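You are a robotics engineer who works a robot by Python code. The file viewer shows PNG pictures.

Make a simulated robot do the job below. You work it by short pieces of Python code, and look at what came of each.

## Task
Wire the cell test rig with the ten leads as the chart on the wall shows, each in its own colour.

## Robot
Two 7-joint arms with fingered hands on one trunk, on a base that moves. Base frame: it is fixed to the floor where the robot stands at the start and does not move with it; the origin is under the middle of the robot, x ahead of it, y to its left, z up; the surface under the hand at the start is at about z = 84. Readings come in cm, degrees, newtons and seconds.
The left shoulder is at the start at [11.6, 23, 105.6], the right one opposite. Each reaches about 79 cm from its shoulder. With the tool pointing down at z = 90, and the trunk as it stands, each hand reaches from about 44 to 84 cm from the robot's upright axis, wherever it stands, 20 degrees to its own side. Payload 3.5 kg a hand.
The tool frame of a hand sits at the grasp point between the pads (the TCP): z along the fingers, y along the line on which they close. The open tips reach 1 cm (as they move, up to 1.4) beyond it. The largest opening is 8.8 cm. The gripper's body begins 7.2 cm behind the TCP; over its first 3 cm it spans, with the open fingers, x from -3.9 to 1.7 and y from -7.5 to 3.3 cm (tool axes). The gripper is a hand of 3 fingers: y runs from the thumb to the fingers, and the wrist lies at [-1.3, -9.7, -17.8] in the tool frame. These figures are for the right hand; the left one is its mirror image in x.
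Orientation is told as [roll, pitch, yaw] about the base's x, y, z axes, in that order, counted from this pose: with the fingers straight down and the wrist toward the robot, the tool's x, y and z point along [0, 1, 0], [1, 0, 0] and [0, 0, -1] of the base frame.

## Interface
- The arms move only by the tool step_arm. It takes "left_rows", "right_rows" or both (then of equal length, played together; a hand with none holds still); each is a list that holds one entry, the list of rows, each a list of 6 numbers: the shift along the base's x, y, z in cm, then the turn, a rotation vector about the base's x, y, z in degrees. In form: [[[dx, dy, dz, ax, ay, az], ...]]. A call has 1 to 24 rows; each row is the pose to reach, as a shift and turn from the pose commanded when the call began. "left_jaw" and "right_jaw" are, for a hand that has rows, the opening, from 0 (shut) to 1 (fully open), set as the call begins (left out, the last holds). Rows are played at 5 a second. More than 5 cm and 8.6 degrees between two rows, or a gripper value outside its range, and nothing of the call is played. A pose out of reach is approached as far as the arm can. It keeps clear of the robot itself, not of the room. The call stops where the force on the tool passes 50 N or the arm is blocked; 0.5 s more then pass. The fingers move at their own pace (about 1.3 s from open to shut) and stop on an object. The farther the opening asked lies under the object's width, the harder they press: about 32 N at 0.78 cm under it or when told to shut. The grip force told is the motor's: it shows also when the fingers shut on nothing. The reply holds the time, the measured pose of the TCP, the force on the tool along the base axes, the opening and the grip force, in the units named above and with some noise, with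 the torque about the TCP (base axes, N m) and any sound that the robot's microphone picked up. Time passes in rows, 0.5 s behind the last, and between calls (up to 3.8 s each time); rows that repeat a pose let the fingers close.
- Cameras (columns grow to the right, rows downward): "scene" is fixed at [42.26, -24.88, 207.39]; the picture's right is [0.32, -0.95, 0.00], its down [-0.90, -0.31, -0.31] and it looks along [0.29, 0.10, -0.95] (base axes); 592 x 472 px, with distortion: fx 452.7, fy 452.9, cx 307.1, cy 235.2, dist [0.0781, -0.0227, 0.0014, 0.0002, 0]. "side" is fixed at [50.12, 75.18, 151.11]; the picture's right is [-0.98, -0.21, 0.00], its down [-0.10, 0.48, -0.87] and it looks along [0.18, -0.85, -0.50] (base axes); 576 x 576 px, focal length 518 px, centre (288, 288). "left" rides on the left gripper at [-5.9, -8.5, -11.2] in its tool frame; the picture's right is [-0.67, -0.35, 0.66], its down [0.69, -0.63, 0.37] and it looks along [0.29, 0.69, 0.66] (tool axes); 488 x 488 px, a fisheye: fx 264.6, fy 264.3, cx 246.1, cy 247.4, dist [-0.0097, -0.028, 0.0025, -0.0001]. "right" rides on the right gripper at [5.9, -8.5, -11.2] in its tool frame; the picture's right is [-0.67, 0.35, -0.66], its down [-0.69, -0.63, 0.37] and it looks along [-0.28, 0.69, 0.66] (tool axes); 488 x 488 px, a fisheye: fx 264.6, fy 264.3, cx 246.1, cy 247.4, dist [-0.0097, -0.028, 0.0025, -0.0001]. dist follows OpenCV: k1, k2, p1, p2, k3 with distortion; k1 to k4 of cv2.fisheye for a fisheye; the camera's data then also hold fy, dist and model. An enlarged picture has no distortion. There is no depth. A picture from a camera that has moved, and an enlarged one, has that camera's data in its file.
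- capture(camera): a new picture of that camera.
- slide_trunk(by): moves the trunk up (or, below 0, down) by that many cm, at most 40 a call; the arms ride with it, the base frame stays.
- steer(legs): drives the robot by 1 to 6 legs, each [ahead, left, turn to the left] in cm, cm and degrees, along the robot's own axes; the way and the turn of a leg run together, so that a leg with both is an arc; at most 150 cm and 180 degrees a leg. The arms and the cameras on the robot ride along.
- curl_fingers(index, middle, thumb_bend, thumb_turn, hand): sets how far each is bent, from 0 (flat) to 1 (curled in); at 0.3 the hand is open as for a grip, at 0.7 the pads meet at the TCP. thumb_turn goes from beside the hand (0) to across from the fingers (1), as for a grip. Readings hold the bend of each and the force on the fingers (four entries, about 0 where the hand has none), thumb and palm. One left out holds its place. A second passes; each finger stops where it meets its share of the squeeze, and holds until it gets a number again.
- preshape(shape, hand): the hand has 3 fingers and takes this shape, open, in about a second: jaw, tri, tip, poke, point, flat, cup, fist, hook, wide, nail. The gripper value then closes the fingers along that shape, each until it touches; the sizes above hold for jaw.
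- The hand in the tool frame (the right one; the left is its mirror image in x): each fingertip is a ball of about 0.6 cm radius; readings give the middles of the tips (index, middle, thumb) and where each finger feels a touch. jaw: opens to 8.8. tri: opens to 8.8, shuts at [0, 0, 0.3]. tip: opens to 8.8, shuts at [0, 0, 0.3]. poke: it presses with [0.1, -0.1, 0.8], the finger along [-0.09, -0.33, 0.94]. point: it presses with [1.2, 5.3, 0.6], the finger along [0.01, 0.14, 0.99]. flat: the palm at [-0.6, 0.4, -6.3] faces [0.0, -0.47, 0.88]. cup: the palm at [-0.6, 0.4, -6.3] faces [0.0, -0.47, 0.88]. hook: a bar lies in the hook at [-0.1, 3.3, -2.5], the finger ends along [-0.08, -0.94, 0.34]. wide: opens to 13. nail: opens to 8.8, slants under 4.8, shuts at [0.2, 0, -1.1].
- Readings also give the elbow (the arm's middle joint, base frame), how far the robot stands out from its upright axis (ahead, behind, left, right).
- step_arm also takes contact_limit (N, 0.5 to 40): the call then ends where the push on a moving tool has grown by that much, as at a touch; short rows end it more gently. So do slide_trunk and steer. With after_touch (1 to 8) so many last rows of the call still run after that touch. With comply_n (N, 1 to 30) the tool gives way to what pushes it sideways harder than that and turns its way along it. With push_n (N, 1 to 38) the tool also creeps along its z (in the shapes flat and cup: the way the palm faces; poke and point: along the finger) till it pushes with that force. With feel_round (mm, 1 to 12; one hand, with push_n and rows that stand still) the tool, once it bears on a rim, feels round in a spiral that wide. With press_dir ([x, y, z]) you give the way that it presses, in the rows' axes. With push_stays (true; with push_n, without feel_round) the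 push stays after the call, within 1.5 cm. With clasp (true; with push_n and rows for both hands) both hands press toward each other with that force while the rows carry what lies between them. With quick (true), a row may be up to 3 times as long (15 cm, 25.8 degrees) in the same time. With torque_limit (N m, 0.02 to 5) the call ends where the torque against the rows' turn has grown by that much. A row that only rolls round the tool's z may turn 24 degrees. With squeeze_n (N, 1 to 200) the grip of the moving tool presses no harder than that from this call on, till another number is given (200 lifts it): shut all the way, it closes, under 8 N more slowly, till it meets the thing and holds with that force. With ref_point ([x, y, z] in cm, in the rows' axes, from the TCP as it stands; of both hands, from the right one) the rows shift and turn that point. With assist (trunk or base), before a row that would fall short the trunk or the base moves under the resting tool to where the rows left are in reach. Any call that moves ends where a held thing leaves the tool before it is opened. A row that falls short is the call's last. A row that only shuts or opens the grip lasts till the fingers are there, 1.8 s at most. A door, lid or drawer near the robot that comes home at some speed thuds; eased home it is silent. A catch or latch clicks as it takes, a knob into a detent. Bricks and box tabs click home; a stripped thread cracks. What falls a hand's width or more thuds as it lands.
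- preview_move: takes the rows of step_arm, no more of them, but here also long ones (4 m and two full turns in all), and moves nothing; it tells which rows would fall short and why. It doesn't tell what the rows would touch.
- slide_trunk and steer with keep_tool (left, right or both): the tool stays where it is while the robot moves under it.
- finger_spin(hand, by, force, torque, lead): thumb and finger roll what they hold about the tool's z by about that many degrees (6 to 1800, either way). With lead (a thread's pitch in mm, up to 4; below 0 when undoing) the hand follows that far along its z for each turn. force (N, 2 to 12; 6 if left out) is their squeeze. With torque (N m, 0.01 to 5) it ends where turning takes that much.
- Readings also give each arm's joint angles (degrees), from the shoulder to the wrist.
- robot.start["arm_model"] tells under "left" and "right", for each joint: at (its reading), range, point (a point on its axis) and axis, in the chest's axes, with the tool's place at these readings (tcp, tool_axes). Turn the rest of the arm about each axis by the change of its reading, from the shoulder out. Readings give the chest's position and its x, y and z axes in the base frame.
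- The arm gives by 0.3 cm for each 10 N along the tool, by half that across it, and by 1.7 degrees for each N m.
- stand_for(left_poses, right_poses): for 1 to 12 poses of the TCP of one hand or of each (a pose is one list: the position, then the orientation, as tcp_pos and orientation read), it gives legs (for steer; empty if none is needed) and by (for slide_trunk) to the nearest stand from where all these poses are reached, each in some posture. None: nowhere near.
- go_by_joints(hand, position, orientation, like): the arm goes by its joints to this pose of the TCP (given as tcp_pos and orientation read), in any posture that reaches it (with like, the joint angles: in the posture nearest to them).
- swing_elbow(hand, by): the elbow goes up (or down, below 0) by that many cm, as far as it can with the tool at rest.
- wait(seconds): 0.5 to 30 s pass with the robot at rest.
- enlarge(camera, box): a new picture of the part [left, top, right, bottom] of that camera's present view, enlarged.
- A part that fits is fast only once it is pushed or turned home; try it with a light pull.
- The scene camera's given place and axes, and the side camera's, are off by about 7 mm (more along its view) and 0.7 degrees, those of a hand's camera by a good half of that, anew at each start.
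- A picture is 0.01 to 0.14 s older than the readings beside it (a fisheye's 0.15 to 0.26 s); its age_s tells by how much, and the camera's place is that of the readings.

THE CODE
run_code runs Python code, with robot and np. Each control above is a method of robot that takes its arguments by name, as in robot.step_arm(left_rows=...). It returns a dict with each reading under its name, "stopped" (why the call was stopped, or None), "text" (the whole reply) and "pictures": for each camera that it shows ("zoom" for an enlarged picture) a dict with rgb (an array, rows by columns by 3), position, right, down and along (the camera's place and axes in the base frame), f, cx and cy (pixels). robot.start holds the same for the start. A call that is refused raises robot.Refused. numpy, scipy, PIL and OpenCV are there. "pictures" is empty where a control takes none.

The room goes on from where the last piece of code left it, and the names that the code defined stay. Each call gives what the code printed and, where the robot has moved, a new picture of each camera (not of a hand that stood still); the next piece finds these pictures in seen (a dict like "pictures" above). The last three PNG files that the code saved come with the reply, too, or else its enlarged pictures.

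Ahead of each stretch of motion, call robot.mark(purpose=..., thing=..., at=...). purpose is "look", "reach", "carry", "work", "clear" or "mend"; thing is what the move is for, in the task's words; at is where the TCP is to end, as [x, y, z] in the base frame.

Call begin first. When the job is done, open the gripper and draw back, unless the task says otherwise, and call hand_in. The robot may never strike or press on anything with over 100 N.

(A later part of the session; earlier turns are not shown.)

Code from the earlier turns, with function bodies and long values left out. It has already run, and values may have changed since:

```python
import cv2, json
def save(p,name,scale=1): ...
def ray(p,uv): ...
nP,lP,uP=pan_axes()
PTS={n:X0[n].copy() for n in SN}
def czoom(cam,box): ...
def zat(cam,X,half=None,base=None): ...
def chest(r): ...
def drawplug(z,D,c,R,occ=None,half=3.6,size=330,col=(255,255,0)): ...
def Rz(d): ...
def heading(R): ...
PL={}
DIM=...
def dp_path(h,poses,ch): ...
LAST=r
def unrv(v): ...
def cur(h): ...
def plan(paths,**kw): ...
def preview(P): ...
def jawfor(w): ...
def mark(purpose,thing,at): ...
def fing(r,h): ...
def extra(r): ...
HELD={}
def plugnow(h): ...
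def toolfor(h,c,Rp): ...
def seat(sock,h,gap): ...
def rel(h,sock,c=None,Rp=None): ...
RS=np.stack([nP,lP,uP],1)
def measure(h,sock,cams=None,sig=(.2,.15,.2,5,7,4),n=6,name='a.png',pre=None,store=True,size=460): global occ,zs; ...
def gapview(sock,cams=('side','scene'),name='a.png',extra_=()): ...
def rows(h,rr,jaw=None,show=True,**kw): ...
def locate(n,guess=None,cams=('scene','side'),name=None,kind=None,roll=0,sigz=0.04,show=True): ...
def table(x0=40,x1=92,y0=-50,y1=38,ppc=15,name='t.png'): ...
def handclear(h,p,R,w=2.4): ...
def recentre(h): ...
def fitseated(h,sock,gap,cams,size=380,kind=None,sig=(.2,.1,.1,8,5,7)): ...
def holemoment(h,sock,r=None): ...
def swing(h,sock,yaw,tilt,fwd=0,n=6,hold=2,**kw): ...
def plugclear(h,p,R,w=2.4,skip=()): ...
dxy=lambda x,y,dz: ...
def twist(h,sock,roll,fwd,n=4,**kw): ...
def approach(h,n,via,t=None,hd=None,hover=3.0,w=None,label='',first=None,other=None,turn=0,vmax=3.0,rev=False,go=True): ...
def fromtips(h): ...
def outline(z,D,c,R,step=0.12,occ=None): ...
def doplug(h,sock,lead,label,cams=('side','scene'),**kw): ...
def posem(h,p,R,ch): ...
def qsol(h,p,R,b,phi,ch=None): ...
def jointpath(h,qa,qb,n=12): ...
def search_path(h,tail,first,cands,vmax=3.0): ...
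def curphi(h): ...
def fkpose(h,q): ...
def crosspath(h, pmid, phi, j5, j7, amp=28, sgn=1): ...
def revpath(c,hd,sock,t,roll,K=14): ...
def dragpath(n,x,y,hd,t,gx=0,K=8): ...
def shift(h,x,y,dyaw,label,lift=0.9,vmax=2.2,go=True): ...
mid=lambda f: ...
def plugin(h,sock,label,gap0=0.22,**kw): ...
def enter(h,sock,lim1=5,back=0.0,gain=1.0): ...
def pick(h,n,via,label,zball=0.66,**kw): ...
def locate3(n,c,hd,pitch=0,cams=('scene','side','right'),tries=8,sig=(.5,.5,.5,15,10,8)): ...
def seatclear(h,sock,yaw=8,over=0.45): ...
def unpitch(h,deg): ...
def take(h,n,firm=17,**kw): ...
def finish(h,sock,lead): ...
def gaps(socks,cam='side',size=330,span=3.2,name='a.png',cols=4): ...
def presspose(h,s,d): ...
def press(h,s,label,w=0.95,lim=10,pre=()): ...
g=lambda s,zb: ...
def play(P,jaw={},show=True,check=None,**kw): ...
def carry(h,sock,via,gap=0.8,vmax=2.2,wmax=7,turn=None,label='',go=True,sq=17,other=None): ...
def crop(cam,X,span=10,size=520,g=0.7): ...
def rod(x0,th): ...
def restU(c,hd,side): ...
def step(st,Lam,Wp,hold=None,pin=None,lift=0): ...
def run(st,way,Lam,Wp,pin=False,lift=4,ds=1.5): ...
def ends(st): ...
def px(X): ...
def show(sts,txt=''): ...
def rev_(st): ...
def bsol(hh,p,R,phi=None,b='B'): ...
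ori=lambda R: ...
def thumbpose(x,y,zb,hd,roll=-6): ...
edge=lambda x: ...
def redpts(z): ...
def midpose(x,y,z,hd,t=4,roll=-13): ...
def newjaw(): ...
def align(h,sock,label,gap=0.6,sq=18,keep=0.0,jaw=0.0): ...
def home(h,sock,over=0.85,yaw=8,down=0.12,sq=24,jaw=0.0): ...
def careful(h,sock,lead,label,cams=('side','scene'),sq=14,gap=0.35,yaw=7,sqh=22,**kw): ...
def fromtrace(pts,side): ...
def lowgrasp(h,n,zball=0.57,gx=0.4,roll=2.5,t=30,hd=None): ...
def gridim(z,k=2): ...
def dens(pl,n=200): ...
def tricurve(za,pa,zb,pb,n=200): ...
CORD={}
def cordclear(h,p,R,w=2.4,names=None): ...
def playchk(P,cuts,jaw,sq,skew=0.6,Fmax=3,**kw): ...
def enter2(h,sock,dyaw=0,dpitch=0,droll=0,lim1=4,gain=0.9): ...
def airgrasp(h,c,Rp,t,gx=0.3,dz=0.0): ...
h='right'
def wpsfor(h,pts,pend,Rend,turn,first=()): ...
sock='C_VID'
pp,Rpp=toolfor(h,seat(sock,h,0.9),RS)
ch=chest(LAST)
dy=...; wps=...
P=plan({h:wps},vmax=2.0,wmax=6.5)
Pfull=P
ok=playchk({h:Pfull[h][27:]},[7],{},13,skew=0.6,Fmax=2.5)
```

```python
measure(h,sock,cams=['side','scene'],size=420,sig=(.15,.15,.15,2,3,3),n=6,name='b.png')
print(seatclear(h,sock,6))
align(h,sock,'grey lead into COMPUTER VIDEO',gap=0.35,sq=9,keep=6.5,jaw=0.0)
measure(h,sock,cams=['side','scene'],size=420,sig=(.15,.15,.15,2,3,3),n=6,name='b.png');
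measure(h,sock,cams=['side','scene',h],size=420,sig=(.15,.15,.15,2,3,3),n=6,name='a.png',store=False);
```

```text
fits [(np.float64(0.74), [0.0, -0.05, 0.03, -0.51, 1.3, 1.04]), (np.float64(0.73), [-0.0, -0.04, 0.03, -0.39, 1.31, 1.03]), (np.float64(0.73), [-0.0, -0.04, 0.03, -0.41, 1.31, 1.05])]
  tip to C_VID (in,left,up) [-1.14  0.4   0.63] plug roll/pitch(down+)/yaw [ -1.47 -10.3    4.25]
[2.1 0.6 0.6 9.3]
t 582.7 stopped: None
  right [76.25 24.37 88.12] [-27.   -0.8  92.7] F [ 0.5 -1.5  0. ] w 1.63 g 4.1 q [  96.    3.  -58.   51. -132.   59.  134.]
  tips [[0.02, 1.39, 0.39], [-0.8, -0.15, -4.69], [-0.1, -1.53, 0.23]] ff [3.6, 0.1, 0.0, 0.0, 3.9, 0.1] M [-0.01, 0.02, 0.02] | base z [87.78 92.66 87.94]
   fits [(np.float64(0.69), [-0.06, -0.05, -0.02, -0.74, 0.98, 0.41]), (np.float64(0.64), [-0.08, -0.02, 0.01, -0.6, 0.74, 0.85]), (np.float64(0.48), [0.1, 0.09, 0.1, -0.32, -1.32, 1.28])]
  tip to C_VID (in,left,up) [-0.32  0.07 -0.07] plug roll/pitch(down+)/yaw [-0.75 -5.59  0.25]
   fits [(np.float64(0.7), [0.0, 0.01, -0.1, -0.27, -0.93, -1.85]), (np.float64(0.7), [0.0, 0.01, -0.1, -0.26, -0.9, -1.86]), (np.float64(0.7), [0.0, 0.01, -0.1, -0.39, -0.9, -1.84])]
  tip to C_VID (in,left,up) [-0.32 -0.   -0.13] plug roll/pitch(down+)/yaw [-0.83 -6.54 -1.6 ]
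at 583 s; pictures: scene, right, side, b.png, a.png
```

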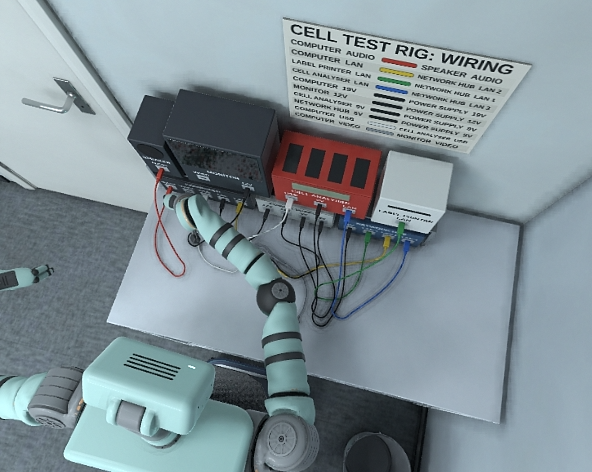

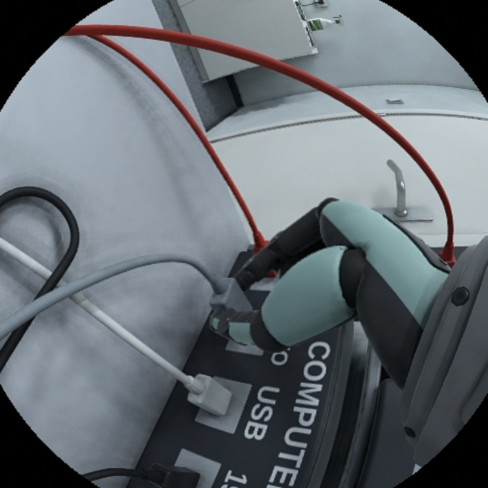

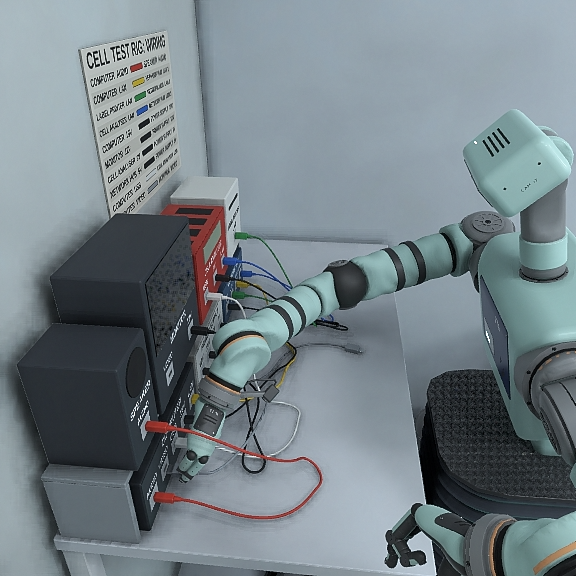

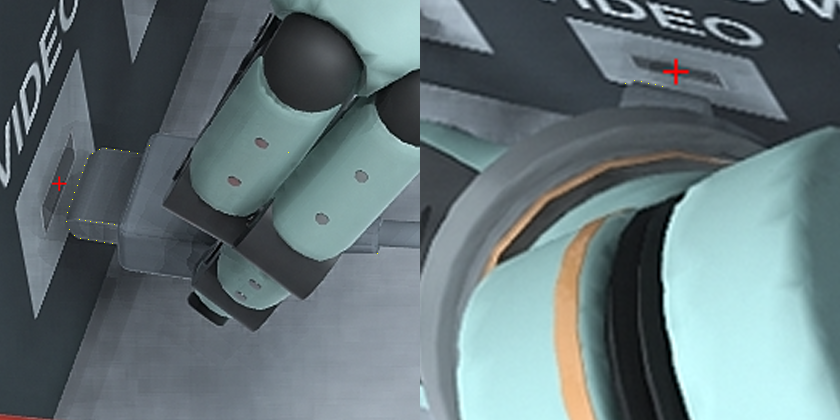

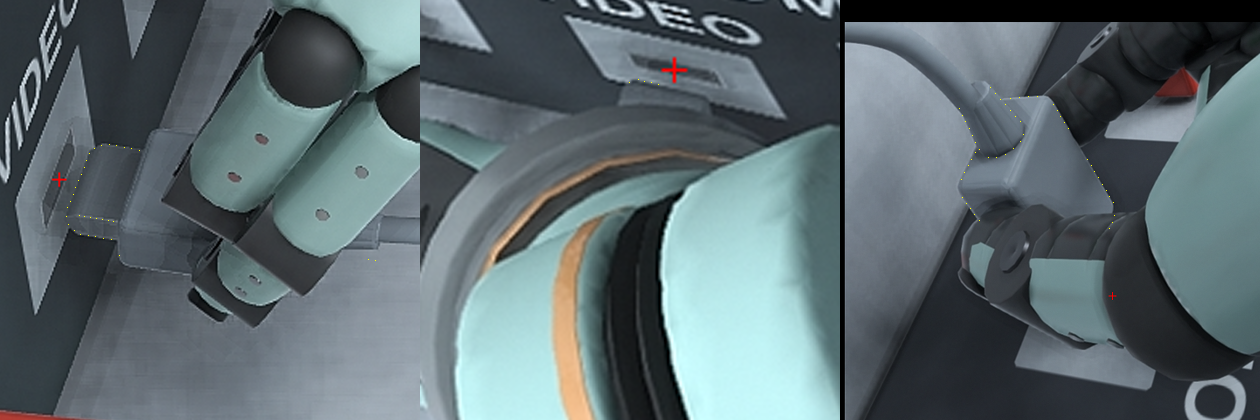

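```python
c0=uP*0.09-lP*0.04
rr=[c0,c0+nP*0.2,c0+nP*0.4,c0+nP*0.56+uP*0.03,c0+nP*0.68+uP*0.14,c0+nP*0.76+uP*0.24,c0+nP*0.76+uP*0.24]
r=rows(h,rr,contact_limit=3.5); fing(r,h); rel(h,sock)
save(gapview(sock,(h,'side','left')),'b.png')
measure(h,sock,cams=['side','scene',h],size=420,sig=(.2,.1,.15,1.5,4,3),n=8);
p,R=cur(h); c_,Rp_=plugnow(h); T=p+np.array(LAST[h+'_fingertips'])@R.T; print('tips in plug frame',(T-c_)@Rp_)
```

```text
t 584.8 stopped: stopped in row 7 (right hand): the force on the tool changed by as much as was asked; the commanded pose now lies on the row's line, as far along as the tool got
  right [76.82 24.37 88.51] [-27.   -0.8  92.7] F [-1.5 -0.8 -0.8] w 1.73 g 8.9 q [  97.    2.  -58.   48. -131.   59.  132.]
  > stopped in row 7 (right hand): the force on the tool changed by as much as was asked; the commanded pose now lies on the row's line, as far along as the tool got
  F in panel axes [-1.57 -0.65 -0.8 ]
  tips [[0.1, 1.26, 0.29], [-0.77, -0.17, -4.83], [0.03, -1.52, 0.23]] ff [8.5, 0.0, 0.0, 0.1, 9.0, 0.0] M [0.01, -0.01, 0.0] | base z [88.22 93.16 88.27]
  tip to C_VID (in,left,up) [0.24 0.01 0.32] plug roll/pitch(down+)/yaw [-0.75 -5.59  0.25]
   fits [(np.float64(0.73), [-0.16, -0.09, -0.06, 0.3, 7.02, 0.82]), (np.float64(0.46), [0.19, 0.06, -0.21, 0.3, 1.72, -2.46]), (np.float64(0.46), [0.19, 0.06, -0.21, 0.31, 1.76, -2.48])]
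  tip to C_VID (in,left,up) [ 0.1  -0.05 -0.05] plug roll/pitch(down+)/yaw [-0.47  1.44  0.99]
tips in plug frame [[-0.25  1.36  0.05]
 [-2.03 -0.07  4.93]
 [-0.42 -1.42  0.07]]
at 585 s; pictures: scene, right, side, b.png, a.png
```

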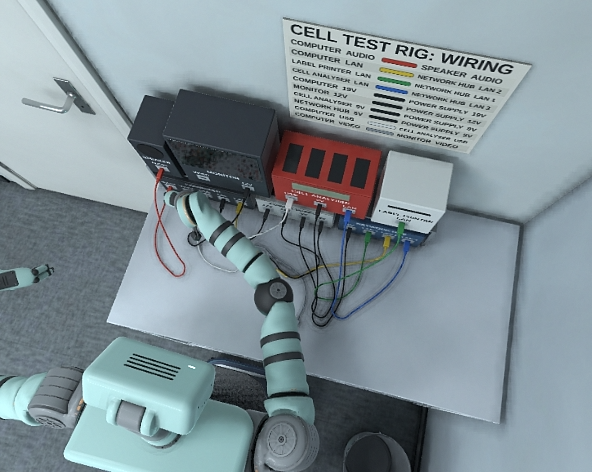

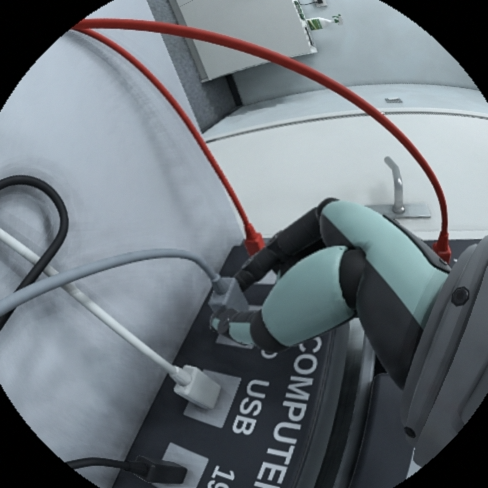

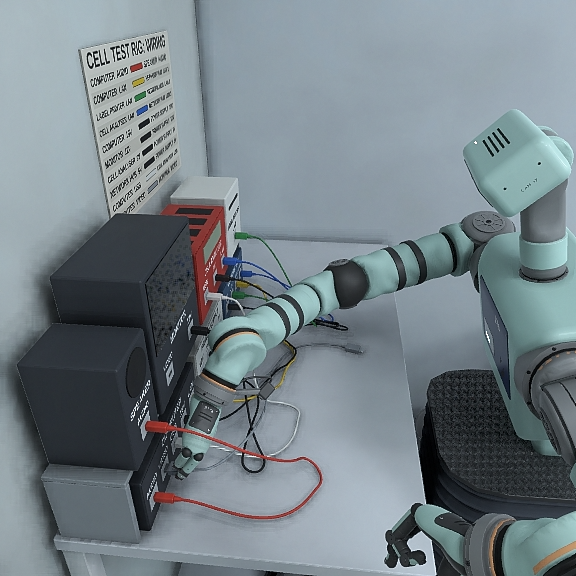

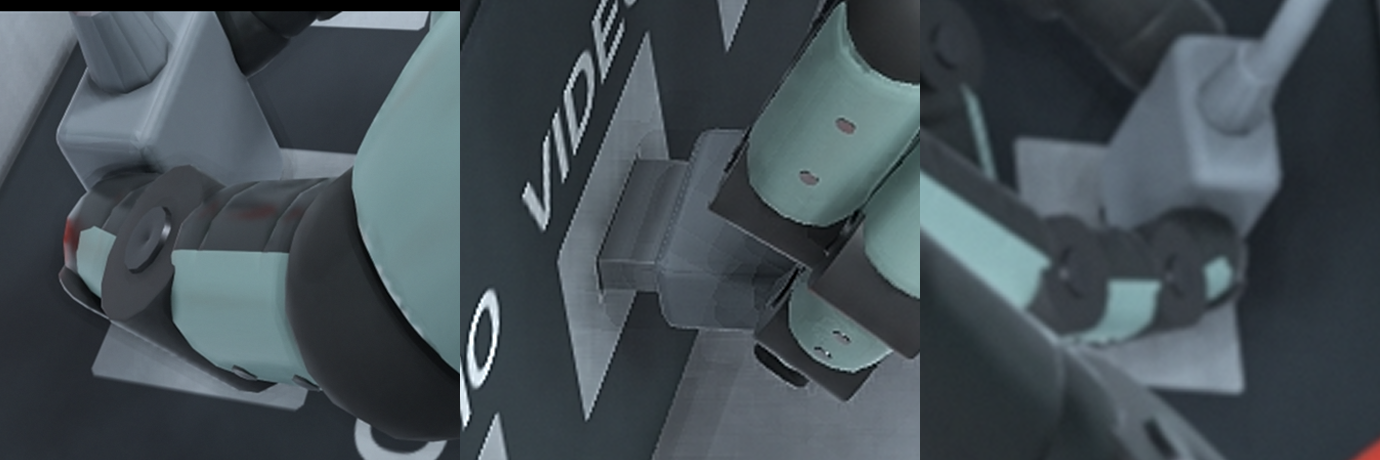

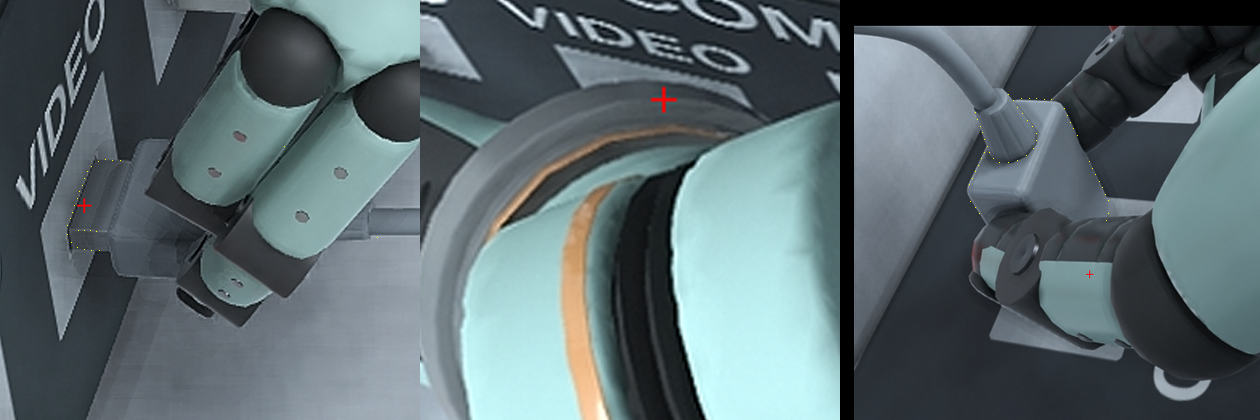

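```python
p0=cur(h)[0]; S=PTS[sock]; rr=[np.r_[-uP*0.03,0,0,0]]*3
for i in range(4):
    f=(i+1)/4; w=uP*2.5*f; rr.append(np.r_[S+unrv(w)@(p0-S)-p0+nP*0.65*f-uP*(0.03+0.03*f),w])
r=rows(h,rr+[rr[-1]],jaw=0.01,squeeze_n=22,contact_limit=9); fing(r,h); rel(h,sock); print(holemoment(h,sock))
save(gapview(sock,(h,'side','left')),'b.png')
measure(h,sock,cams=['side','right'],size=420,sig=(.25,.1,.1,1.5,3,3),n=8,store=False);
```

```text
t 586.6 stopped: None
  right [77.27 24.42 88.59] [-27.   -0.8  95.3] F [-8.1 -2.8  0.6] w 1.37 g 22.1 q [  98.    1.  -56.   44. -127.   58.  125.]
  F in panel axes [-8.34 -1.98  0.6 ]
  tips [[0.2, 1.17, 0.29], [-0.74, -0.03, -5.03], [0.09, -1.39, 0.26]] ff [21.6, 0.0, 0.1, 0.0, 22.9, 0.1] M [0.0, 0.02, -0.01] | base z [88.26 93.41 88.3 ]
  tip to C_VID (in,left,up) [0.56 0.08 0.03] plug roll/pitch(down+)/yaw [-0.47  1.44  3.59]
[ 1.04 -0.16  3.54]
   fits [(np.float64(0.64), [-0.07, 0.02, -0.15, 0.39, -3.35, -1.3]), (np.float64(0.64), [-0.07, 0.02, -0.14, 0.41, -3.42, -1.37]), (np.float64(0.64), [-0.07, 0.02, -0.14, 0.4, -3.43, -1.36])]
  tip to C_VID (in,left,up) [0.48 0.04 0.03] plug roll/pitch(down+)/yaw [-0.08 -1.92  2.3 ]
at 587 s; pictures: scene, right, side, b.png, a.png
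```

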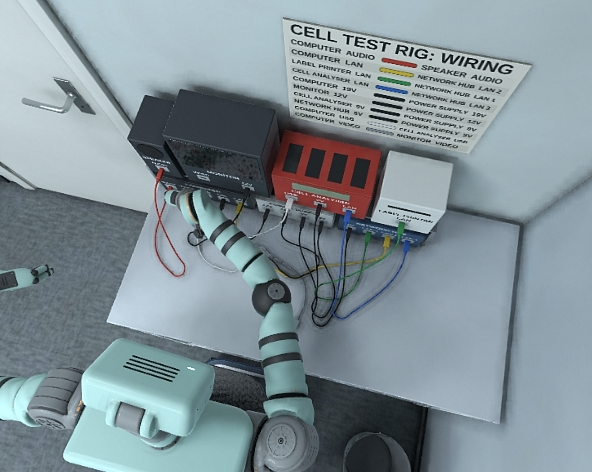

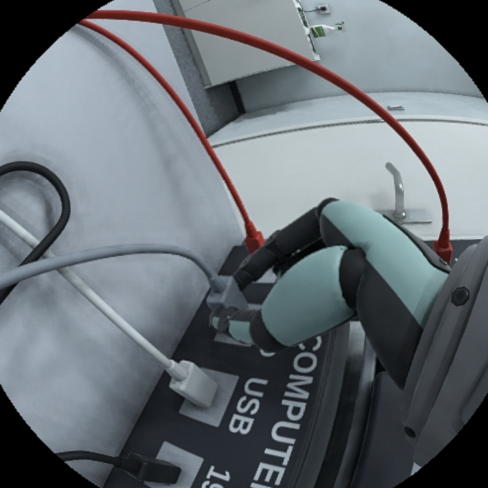

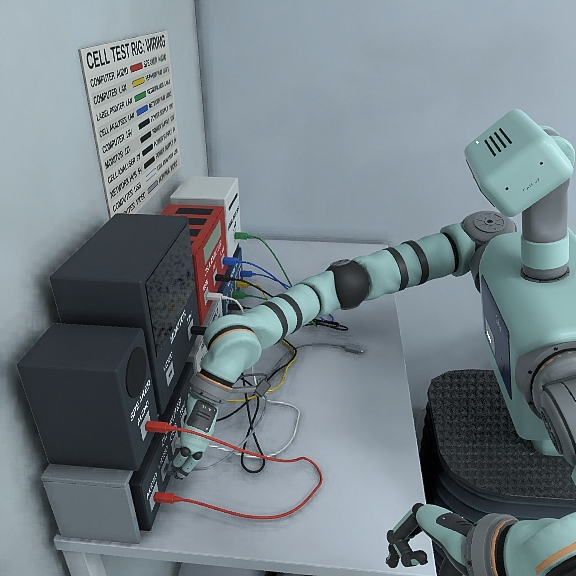

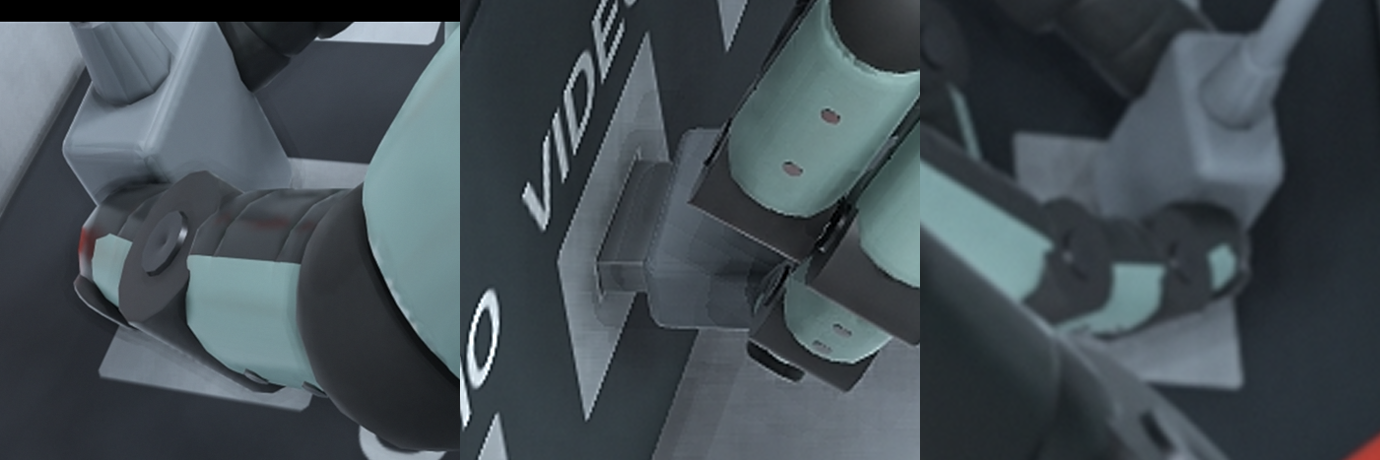

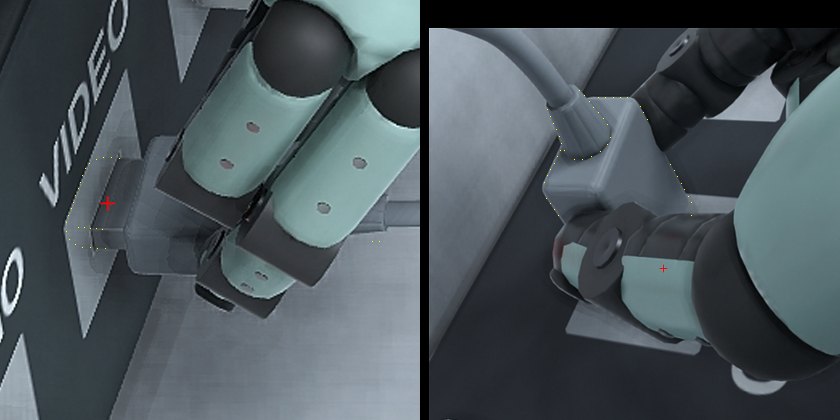

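```python
p0=cur(h)[0]; rr=[]
for i in range(5):
    f=(i+1)/5; w=uP*2.5*f; rr.append(np.r_[S+unrv(w)@(p0-S)-p0+nP*1.05*f-uP*0.04*f-lP*0.04*f,w])
r=rows(h,rr+[rr[-1]]*2,jaw=0.0,squeeze_n=26,contact_limit=17); fing(r,h); rel(h,sock); print(holemoment(h,sock))
save(gapview(sock,(h,'side','left')),'b.png')
if 'snap' in r['text']: finish(h,sock,'grey')
```

```text
t 588.2 stopped: None
  right [77.95 24.48 88.64] [-26.5  -0.7  97.9] F [-18.7  -0.7   0.3] w 1.39 g 25.8 q [  99.   -1.  -54.   36. -121.   58.  114.]
  > heard: snap
  F in panel axes [-18.68   1.17   0.3 ]
  tips [[0.05, 1.23, 0.27], [-0.74, -0.03, -5.03], [0.36, -1.39, 0.17]] ff [26.2, 0.0, 0.0, 0.0, 25.5, 0.1] M [-0.01, 0.07, 0.04] | base z [88.39 93.47 88.31]
  tip to C_VID (in,left,up) [1.23 0.2  0.05] plug roll/pitch(down+)/yaw [-0.54  1.94  6.19]
[-0.85 -1.27  2.05]
  pull [2.71 2.94 1.2 ] moved [-0.35 -0.19 -0.25]
t 592.0 stopped: None
  right [77.59 24.26 88.4 ] [-26.8  -0.7  97.7] F [0.4 0.  0.2] w 3.2 g 0.0 q [  98.    1.  -55.   42. -124.   59.  120.]
at 592 s; pictures: scene, right, side, b.png
```

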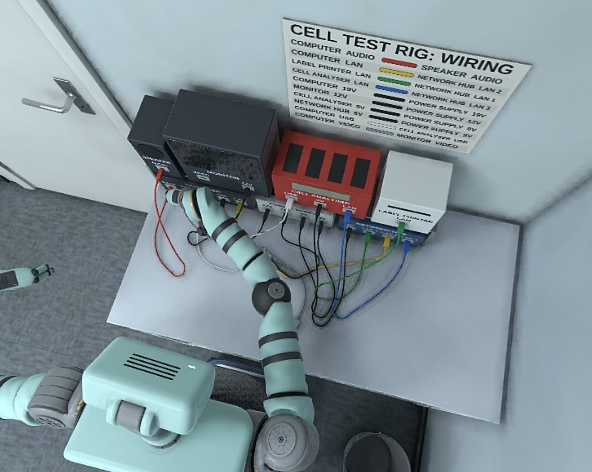

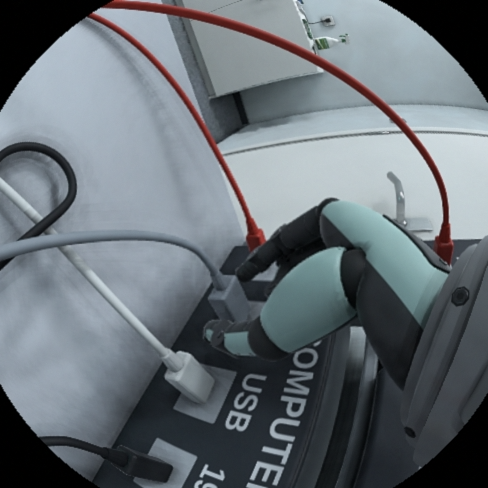

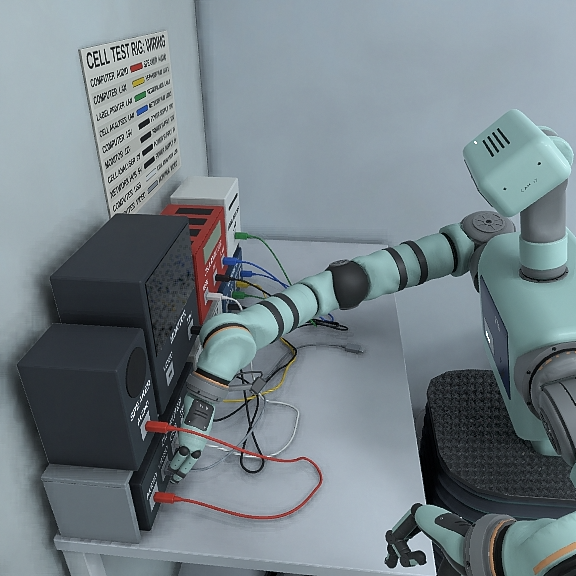

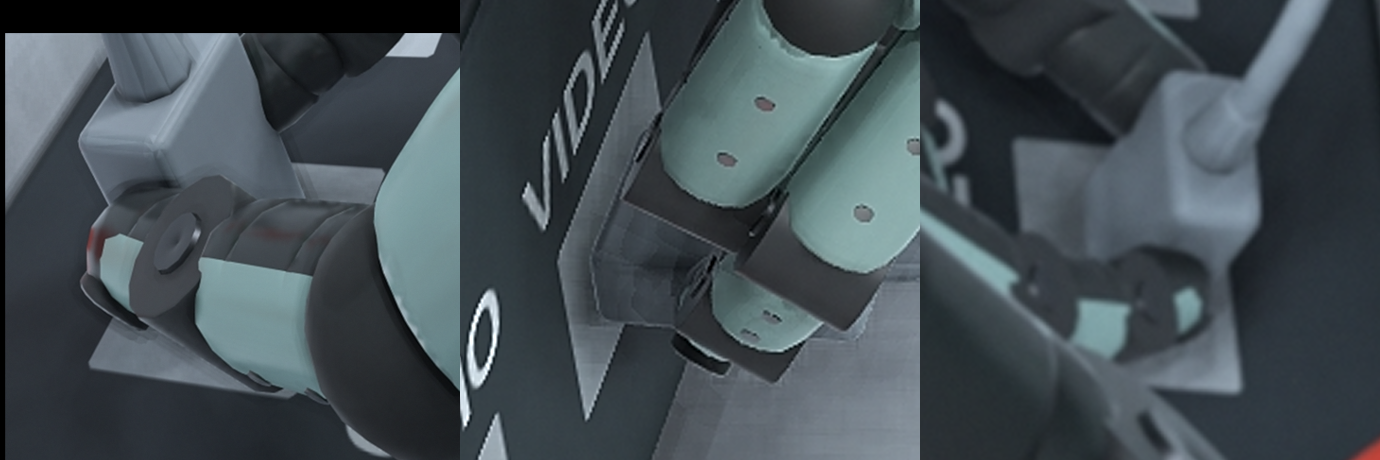

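```python
zs_side=czoom('side',[250,270,380,400]); zs_sc=czoom('scene',[260,225,380,345])
save(np.hstack([gridim(zs_side,1)[:476],gridim(zs_sc,1)]),'a.png')
save(locate('grey2',guess=(54.8,-15.87,180),cams=('side','side')),'b.png')
im=table(44,86,-34,34,ppc=16)
```

```text
grey2 [ 54.57 -16.45  84.68] [  0.92   0.49 171.97] 0.6 d panel [28.94]
at 592 s; pictures: a.png, b.png, t.png
```

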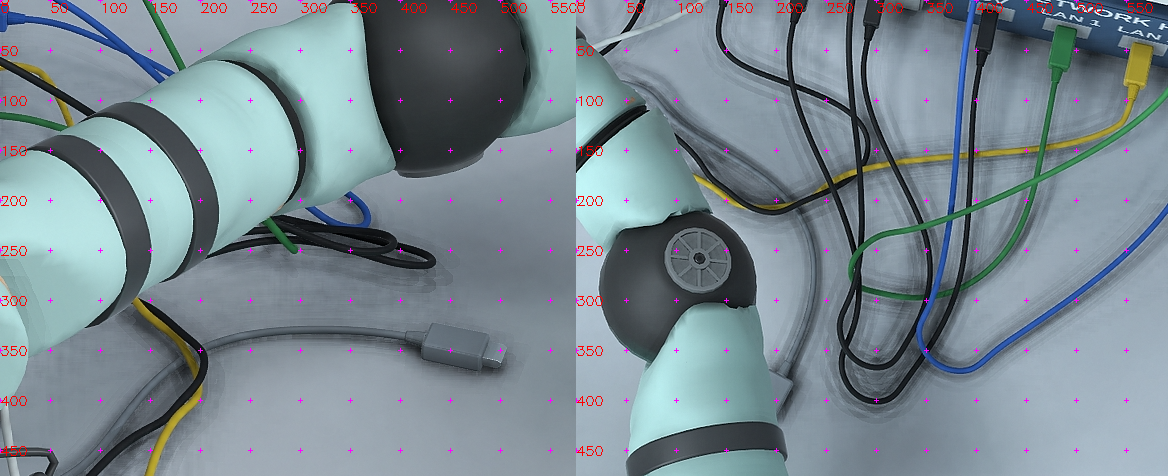

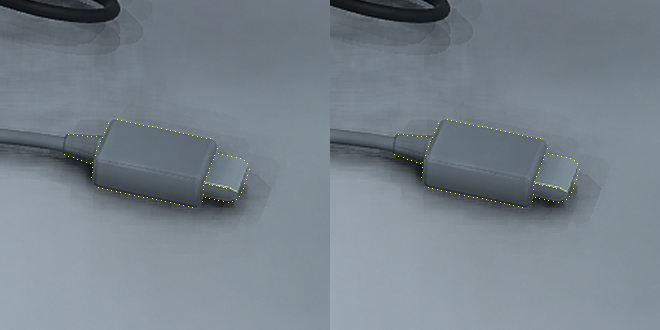

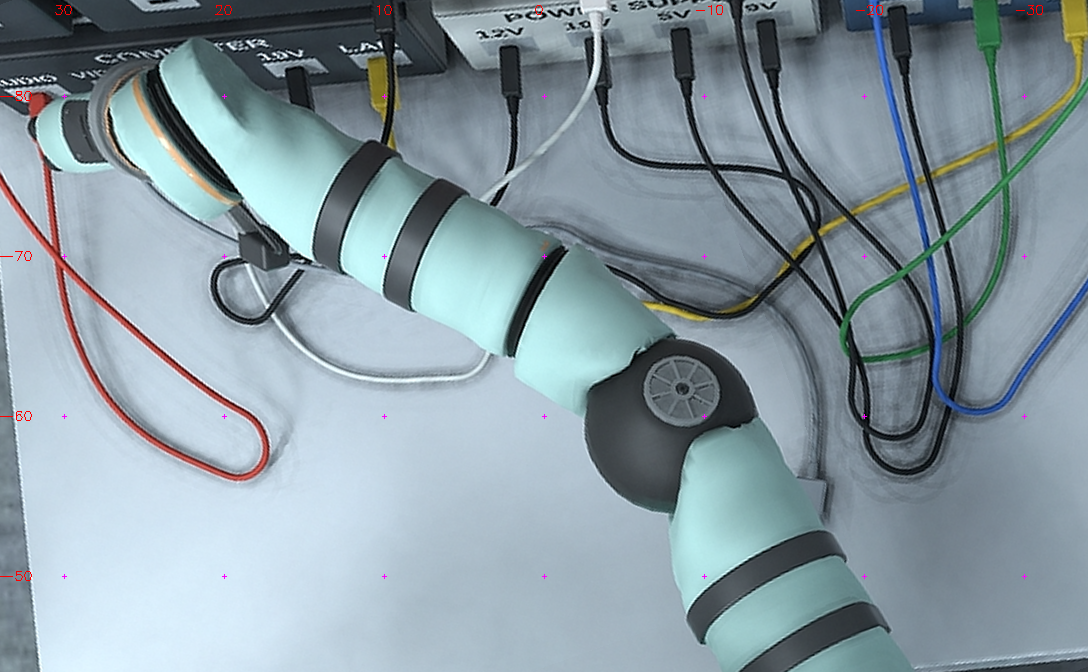

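```python
def tri2(ua,ub):
    oa=np.array(zs_side['position']); ob=np.array(zs_sc['position']); da=ray(zs_side,ua)[0]; db=ray(zs_sc,ub)[0]
    t=np.linalg.lstsq(np.stack([da,-db],1),ob-oa,rcond=None)[0]; return ((oa+da*t[0]+ob+db*t[1])/2).round(1),np.linalg.norm(oa+da*t[0]-ob-db*t[1]).round(2)
k1,k2,k3=tri2((435,263),(300,402)),tri2((397,240),(300,367)),tri2((297,250),(274,272)); print(k1,k2,k3)
CORD['rest']=np.vstack([dens([k1[0],k1[0]+[1.5,2,0],k1[0]+[5,2.7,0.5],k1[0]+[9,4,0.5],(72,-13,86.5)],40),dens([k2[0],k2[0]+[1.5,2.3,0.2],k2[0]+[5,3.2,2],(68,-16,93),(76,-12,100)],40),dens([k3[0]+[-1.5,-3,-1],k3[0],k3[0]+[2,-2,2],k3[0]+[5,-8,6]],30)])
CORD['kA']=dens([(77,4.9,100.3),(74.4,5.2,99.3),(71.5,7,96),(69,10,92),(67,14,89),(65.5,18,87),(68,20,86.5),(69.5,17,86),(70,10,86),(72,3,86.8),(75,1.2,87.5)],80)
CORD['white']=dens([(78.2,-6.6,100.5),(75.5,-6,99.5),(72,-2,94),(68,2,88.5),(63,4,85),(62,10,84.5),(66,16,85),(72,19,87.5)],80)
h='right'; n='grey2'
for t in (32,36,40):
    pg,Rg=lowgrasp(h,n,zball=0.60,gx=0.45,t=t,roll=2.0); print(t,pg,cordclear(h,pg,Rg,3.0),handclear(h,pg,Rg,3.0).min(),posem(h,pg,Rg,chest(LAST)))
    HELD[h]=dict(c=Rg.T@(PL[n][0]-pg),R=Rg.T@Rz(heading(PL[n][1])),kind='vid'); pp,Rpp=toolfor(h,seat('M_VID',h,-1.4),RS); print('   seat',seatclear(h,'M_VID',5),plugclear(h,pp,Rpp,1.6).min(),posem(h,pp,Rpp,chest(LAST)))
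pg,Rg=lowgrasp(h,n,zball=0.60,gx=0.45,t=38,roll=2.0); p0,R0_=cur(h)
wps,dy=wpsfor(h,[((74.5,20.8,92.6),0.0),((68,15,98),0.08),((60,5,100),0.38),((55,-8,97),0.78),((54.6,-15.2,92),0.98)],pg+[0,0,2.6],Rg,1,first=[(p0+[-0.7,-0.1,1.9],R0_,0)])
P=plan({h:wps},vmax=3.0,wmax=7.5); P[h]+=[P[h][-1]]; print(dy,len(P[h]),preview({h:P[h]+[(pg,Rg)]}))
for i,(p,R) in enumerate(P[h]):
    if i<6 or i%2==0: print(p.round(1),cordclear(h,p,R,3.1),handclear(h,p,R,3.1).min(),plugclear(h,p,R,3.1).min())
```

```text
(array([ 56.4, -23.4,  84.7]), np.float64(0.24)) (array([ 58.3, -22.6,  86.4]), np.float64(0.28)) (array([ 63.3, -19. ,  87.6]), np.float64(0.9))
32 [ 55.16 -16.52  85.01] {'kA': (10.1, 11), 'red': (23.1, 11), 'white': (4.2, 11), 'rest': (1.6, 2)} 12.3 {'B': (37, 119)}
   seat [ 3.6  2.6  3.6 10.7] 7.1 {'A': (49, 108), 'B': (41, 80)}
36 [ 55.18 -16.53  85.  ] {'kA': (9.6, 11), 'red': (23.1, 11), 'white': (3.1, 11), 'rest': (1.4, 2)} 11.3 {'B': (35, 119)}
   seat [ 4.1  3.3  4.7 11.2] 7.1 {'A': (50, 108), 'B': (38, 80)}
40 [ 55.19 -16.53  84.99] {'kA': (9.2, 11), 'red': (23.2, 11), 'white': (2.1, 11), 'rest': (1.2, 2)} 10.3 {'B': (34, 124)}
   seat [ 4.6  4.   5.7 11.6] 7.1 {'A': (51, 108), 'B': (32, 80)}
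163.74371160120592 31 every row is in reach
right fingertips at the last pose, as now bent (base frame): [[54.6, -18.8, 84.9], [57.0, -16.5, 88.6], [55.3, -14.4, 84.8]]
[77.3 24.2 89.5] {'kA': (4.7, 12), 'red': (1.8, 9), 'white': (5.2, 7), 'rest': (20.8, 11)} 1.3 0.4
[76.2 23.5 91.1] {'kA': (5.9, 12), 'red': (1.0, 9), 'white': (5.2, 6), 'rest': (20.7, 11)} 2.4 1.5
[74.9 21.3 92.3] {'kA': (6.2, 11), 'red': (2.7, 3), 'white': (4.6, 6), 'rest': (19.3, 11)} 4.0 2.8
[73.2 19.5 93.8] {'kA': (6.8, 8), 'red': (3.0, 2), 'white': (5.4, 6), 'rest': (18.7, 11)} 5.8 5.0
[71.4 18.  95.5] {'kA': (6.0, 7), 'red': (4.0, 2), 'white': (6.9, 0), 'rest': (18.4, 11)} 7.6 7.4
[69.6 16.5 97.1] {'kA': (5.6, 7), 'red': (5.8, 1), 'white': (8.8, 0), 'rest': (18.3, 11)} 9.4 9.0
[67.7 14.6 98.1] {'kA': (5.0, 6), 'red': (7.6, 0), 'white': (10.8, 0), 'rest': (17.7, 11)} 11.3 9.0
[64.6 11.3 99.1] {'kA': (5.5, 6), 'red': (11.0, 0), 'white': (11.8, 6), 'rest': (16.2, 11)} 12.1 9.0
[62.3  8.6 99.7] {'kA': (7.0, 6), 'red': (13.6, 0), 'white': (11.5, 6), 'rest': (14.2, 12)} 11.7 9.0
[ 60.6   6.  100. ] {'kA': (8.8, 6), 'red': (15.6, 0), 'white': (11.5, 6), 'rest': (12.0, 12)} 11.0 9.0
[59.   3.2 99.9] {'kA': (10.7, 6), 'red': (17.9, 0), 'white': (10.7, 12), 'rest': (10.1, 12)} 10.0 9.0
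[57.6  0.4 99.5] {'kA': (12.7, 7), 'red': (19.7, 6), 'white': (9.5, 12), 'rest': (8.3, 12)} 9.2 9.0
[56.4 -2.4 98.8] {'kA': (14.5, 8), 'red': (21.1, 6), 'white': (8.2, 12), 'rest': (6.7, 12)} 8.6 9.0
[55.5 -5.3 98. ] {'kA': (13.7, 11), 'red': (22.8, 6), 'white': (6.7, 12), 'rest': (5.4, 12)} 8.3 8.5
[55.  -8.2 96.9] {'kA': (12.7, 11), 'red': (24.7, 6), 'white': (5.4, 12), 'rest': (4.4, 12)} 8.4 7.4
[ 54.8 -11.1  95.6] {'kA': (11.8, 11), 'red': (26.7, 6), 'white': (4.4, 12), 'rest': (4.0, 12)} 9.1 7.1
[ 54.6 -14.3  93.2] {'kA': (10.9, 11), 'red': (27.0, 11), 'white': (4.3, 12), 'rest': (4.0, 12)} 10.4 8.0
[ 55.  -16.3  88.7] {'kA': (9.9, 11), 'red': (24.8, 11), 'white': (4.0, 11), 'rest': (3.5, 12)} 10.9 7.0
[ 55.2 -16.5  87.6] {'kA': (9.7, 11), 'red': (24.4, 11), 'white': (3.4, 11), 'rest': (3.0, 2)} 10.8 6.8
at 592 s; pictures: scene, side
```

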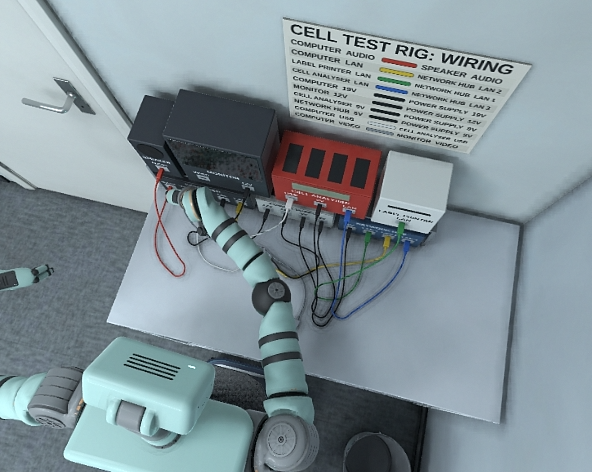

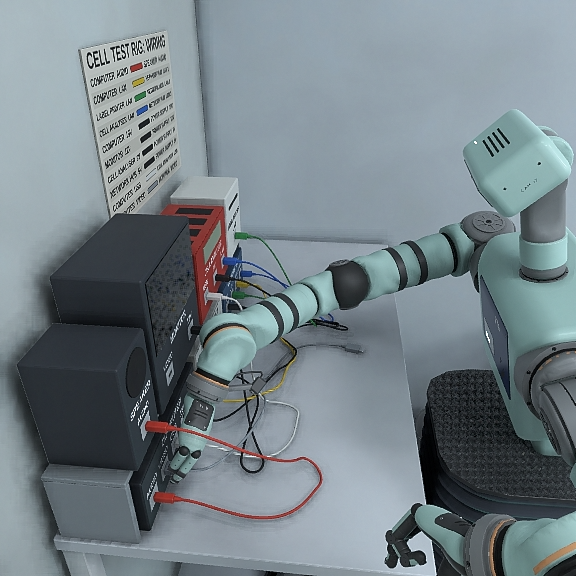

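```python
mark('reach','grey lead, second plug',pg); r=play(P,jaw={h:jawfor(3.0)}); extra(r); fing(r,h); print(LAST['right_elbow'])
old=PL[n]; save(locate(n,sigz=0.02,cams=('side','scene','right')),'b.png'); print(PL[n][0]-old[0])
zs_side=czoom('side',[150,280,390,520]); zs_sc=czoom('scene',[150,170,320,340])
save(np.hstack([zs_side['rgb'],cv2.resize(zs_sc['rgb'],(716,576))]),'a.png')
gaps(['C_VID','C_USB','C_19','C_LAN','M_12','P_12','A_USB','P_19'],name='c.png')
```

```text
t 599.4 stopped: None
  right [ 55.1  -16.66  87.61] [-38.2  -2.4 -97.8] F [ 0.6  0.2 -0.5] w 3.0 g 0.1 q [ 109.   50. -101.  105. -107.  140.  -70.]
  tips [[-0.02, 2.19, 0.32], [-0.77, -0.26, -3.95], [-0.04, -2.1, 0.32]] ff [0.1, 0.0, 0.0, 0.1, 0.0, 0.0] M [-0.02, 0.01, 0.0] | base z [87.46 91.18 87.3 ]
[58.89, -33.04, 113.79]
grey2 [ 54.57 -16.5   84.66] [  0.47  -0.16 170.68] 0.4 d panel [28.94]
[-0.   -0.06 -0.03]
at 599 s; pictures: scene, right, side, b.png, a.png, c.png
```

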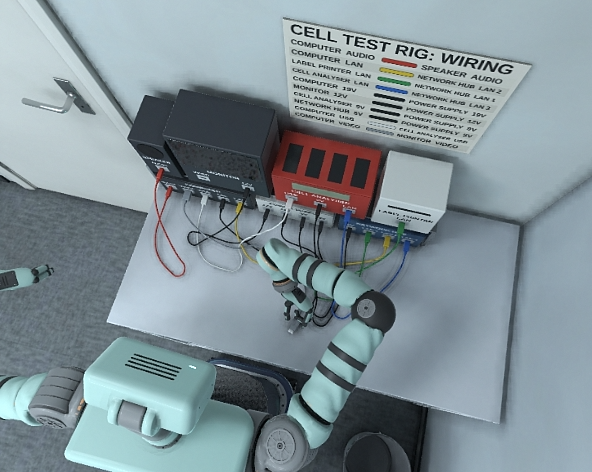

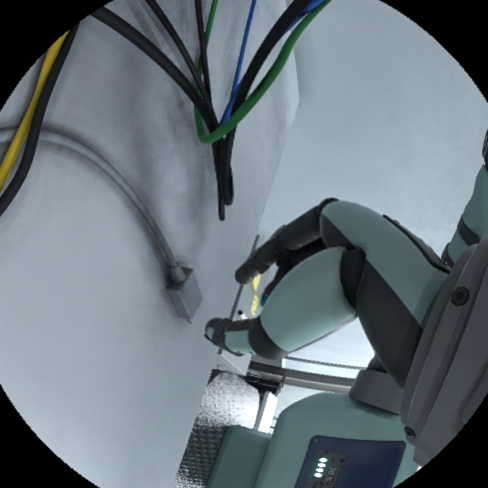

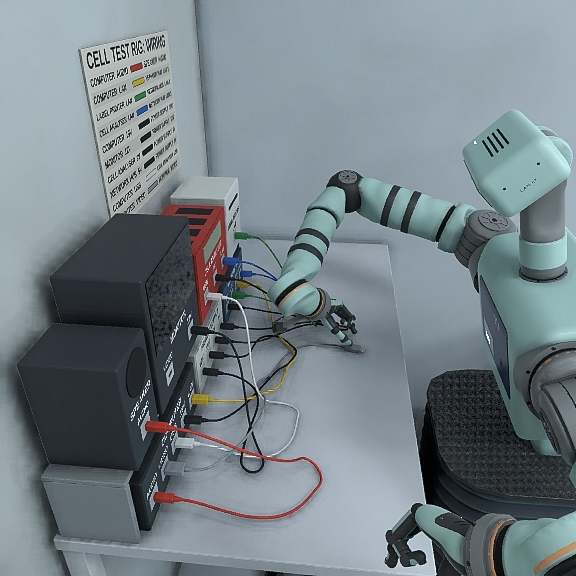

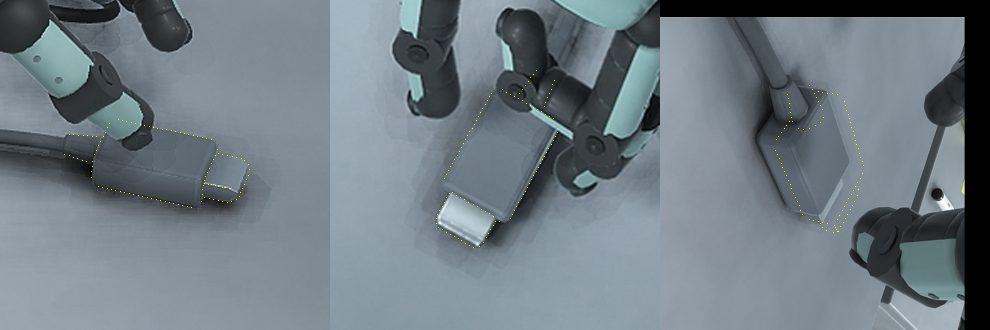

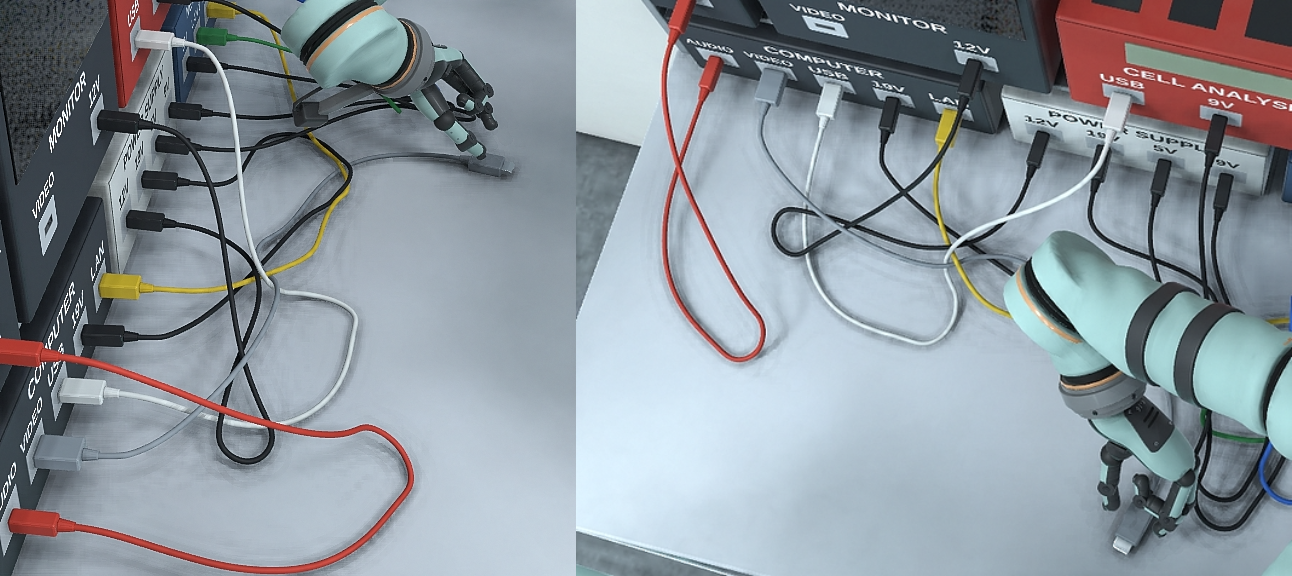

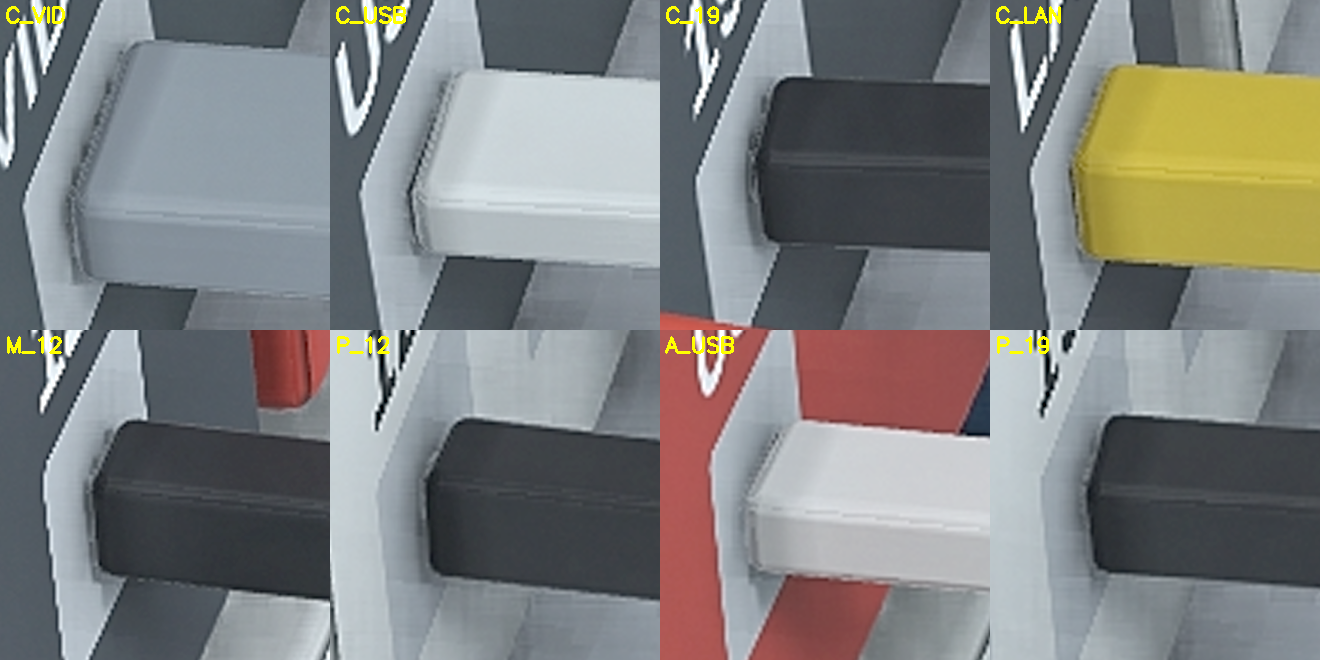

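```python
save(locate(n,sigz=0.02,cams=('side','scene')),'b.png')
pg,Rg=lowgrasp(h,n,zball=0.60,gx=0.45,t=38,roll=1.0); pg=pg-Rg[:,1]*0.02
P=plan({h:[(pg+[0,0,1.0],Rg),(pg,Rg)]},vmax=0.8,wmax=4); P[h]+=[P[h][-1]]*2
r=play(P,contact_limit=3.5); fing(r,h); extra(r); print(pg-cur(h)[0])
p,R=cur(h); c_,Rp_=PL[n]; T=p+np.array(LAST[h+'_fingertips'])@R.T; print('tips in plug frame',(T-c_)@Rp_)
save(np.hstack([crop(c_,PL[n][0]+[0,0,0.5],7,460) for c_ in ('side','scene','right')]),'a.png')
z=zat('right',PL[n][0],half=45); save(drawplug(z,DIM['vid'],*PL[n],size=440,half=4),'c.png')
```

```text
grey2 [ 54.57 -16.5   84.66] [  0.58  -0.17 170.73] 0.55 d panel [28.95]
t 601.2 stopped: None
  right [ 55.31 -16.73  85.07] [-38.   -1.  -99.4] F [0.2 0.1 0.4] w 3.0 g 0.0 q [ 105.   49. -100.  104. -107.  136.  -67.]
  tips [[-0.02, 2.19, 0.32], [-0.77, -0.26, -3.95], [-0.04, -2.1, 0.32]] ff [0.0, 0.0, 0.0, 0.0, 0.0, 0.1] M [0.05, 0.02, -0.04] | base z [84.87 88.65 84.81]
[-0.13  0.15 -0.08]
tips in plug frame [[-0.55  2.3   0.19]
 [-2.58 -0.17  4.  ]
 [-0.54 -1.99  0.17]]
at 601 s; pictures: scene, right, side, b.png, a.png, c.png
```

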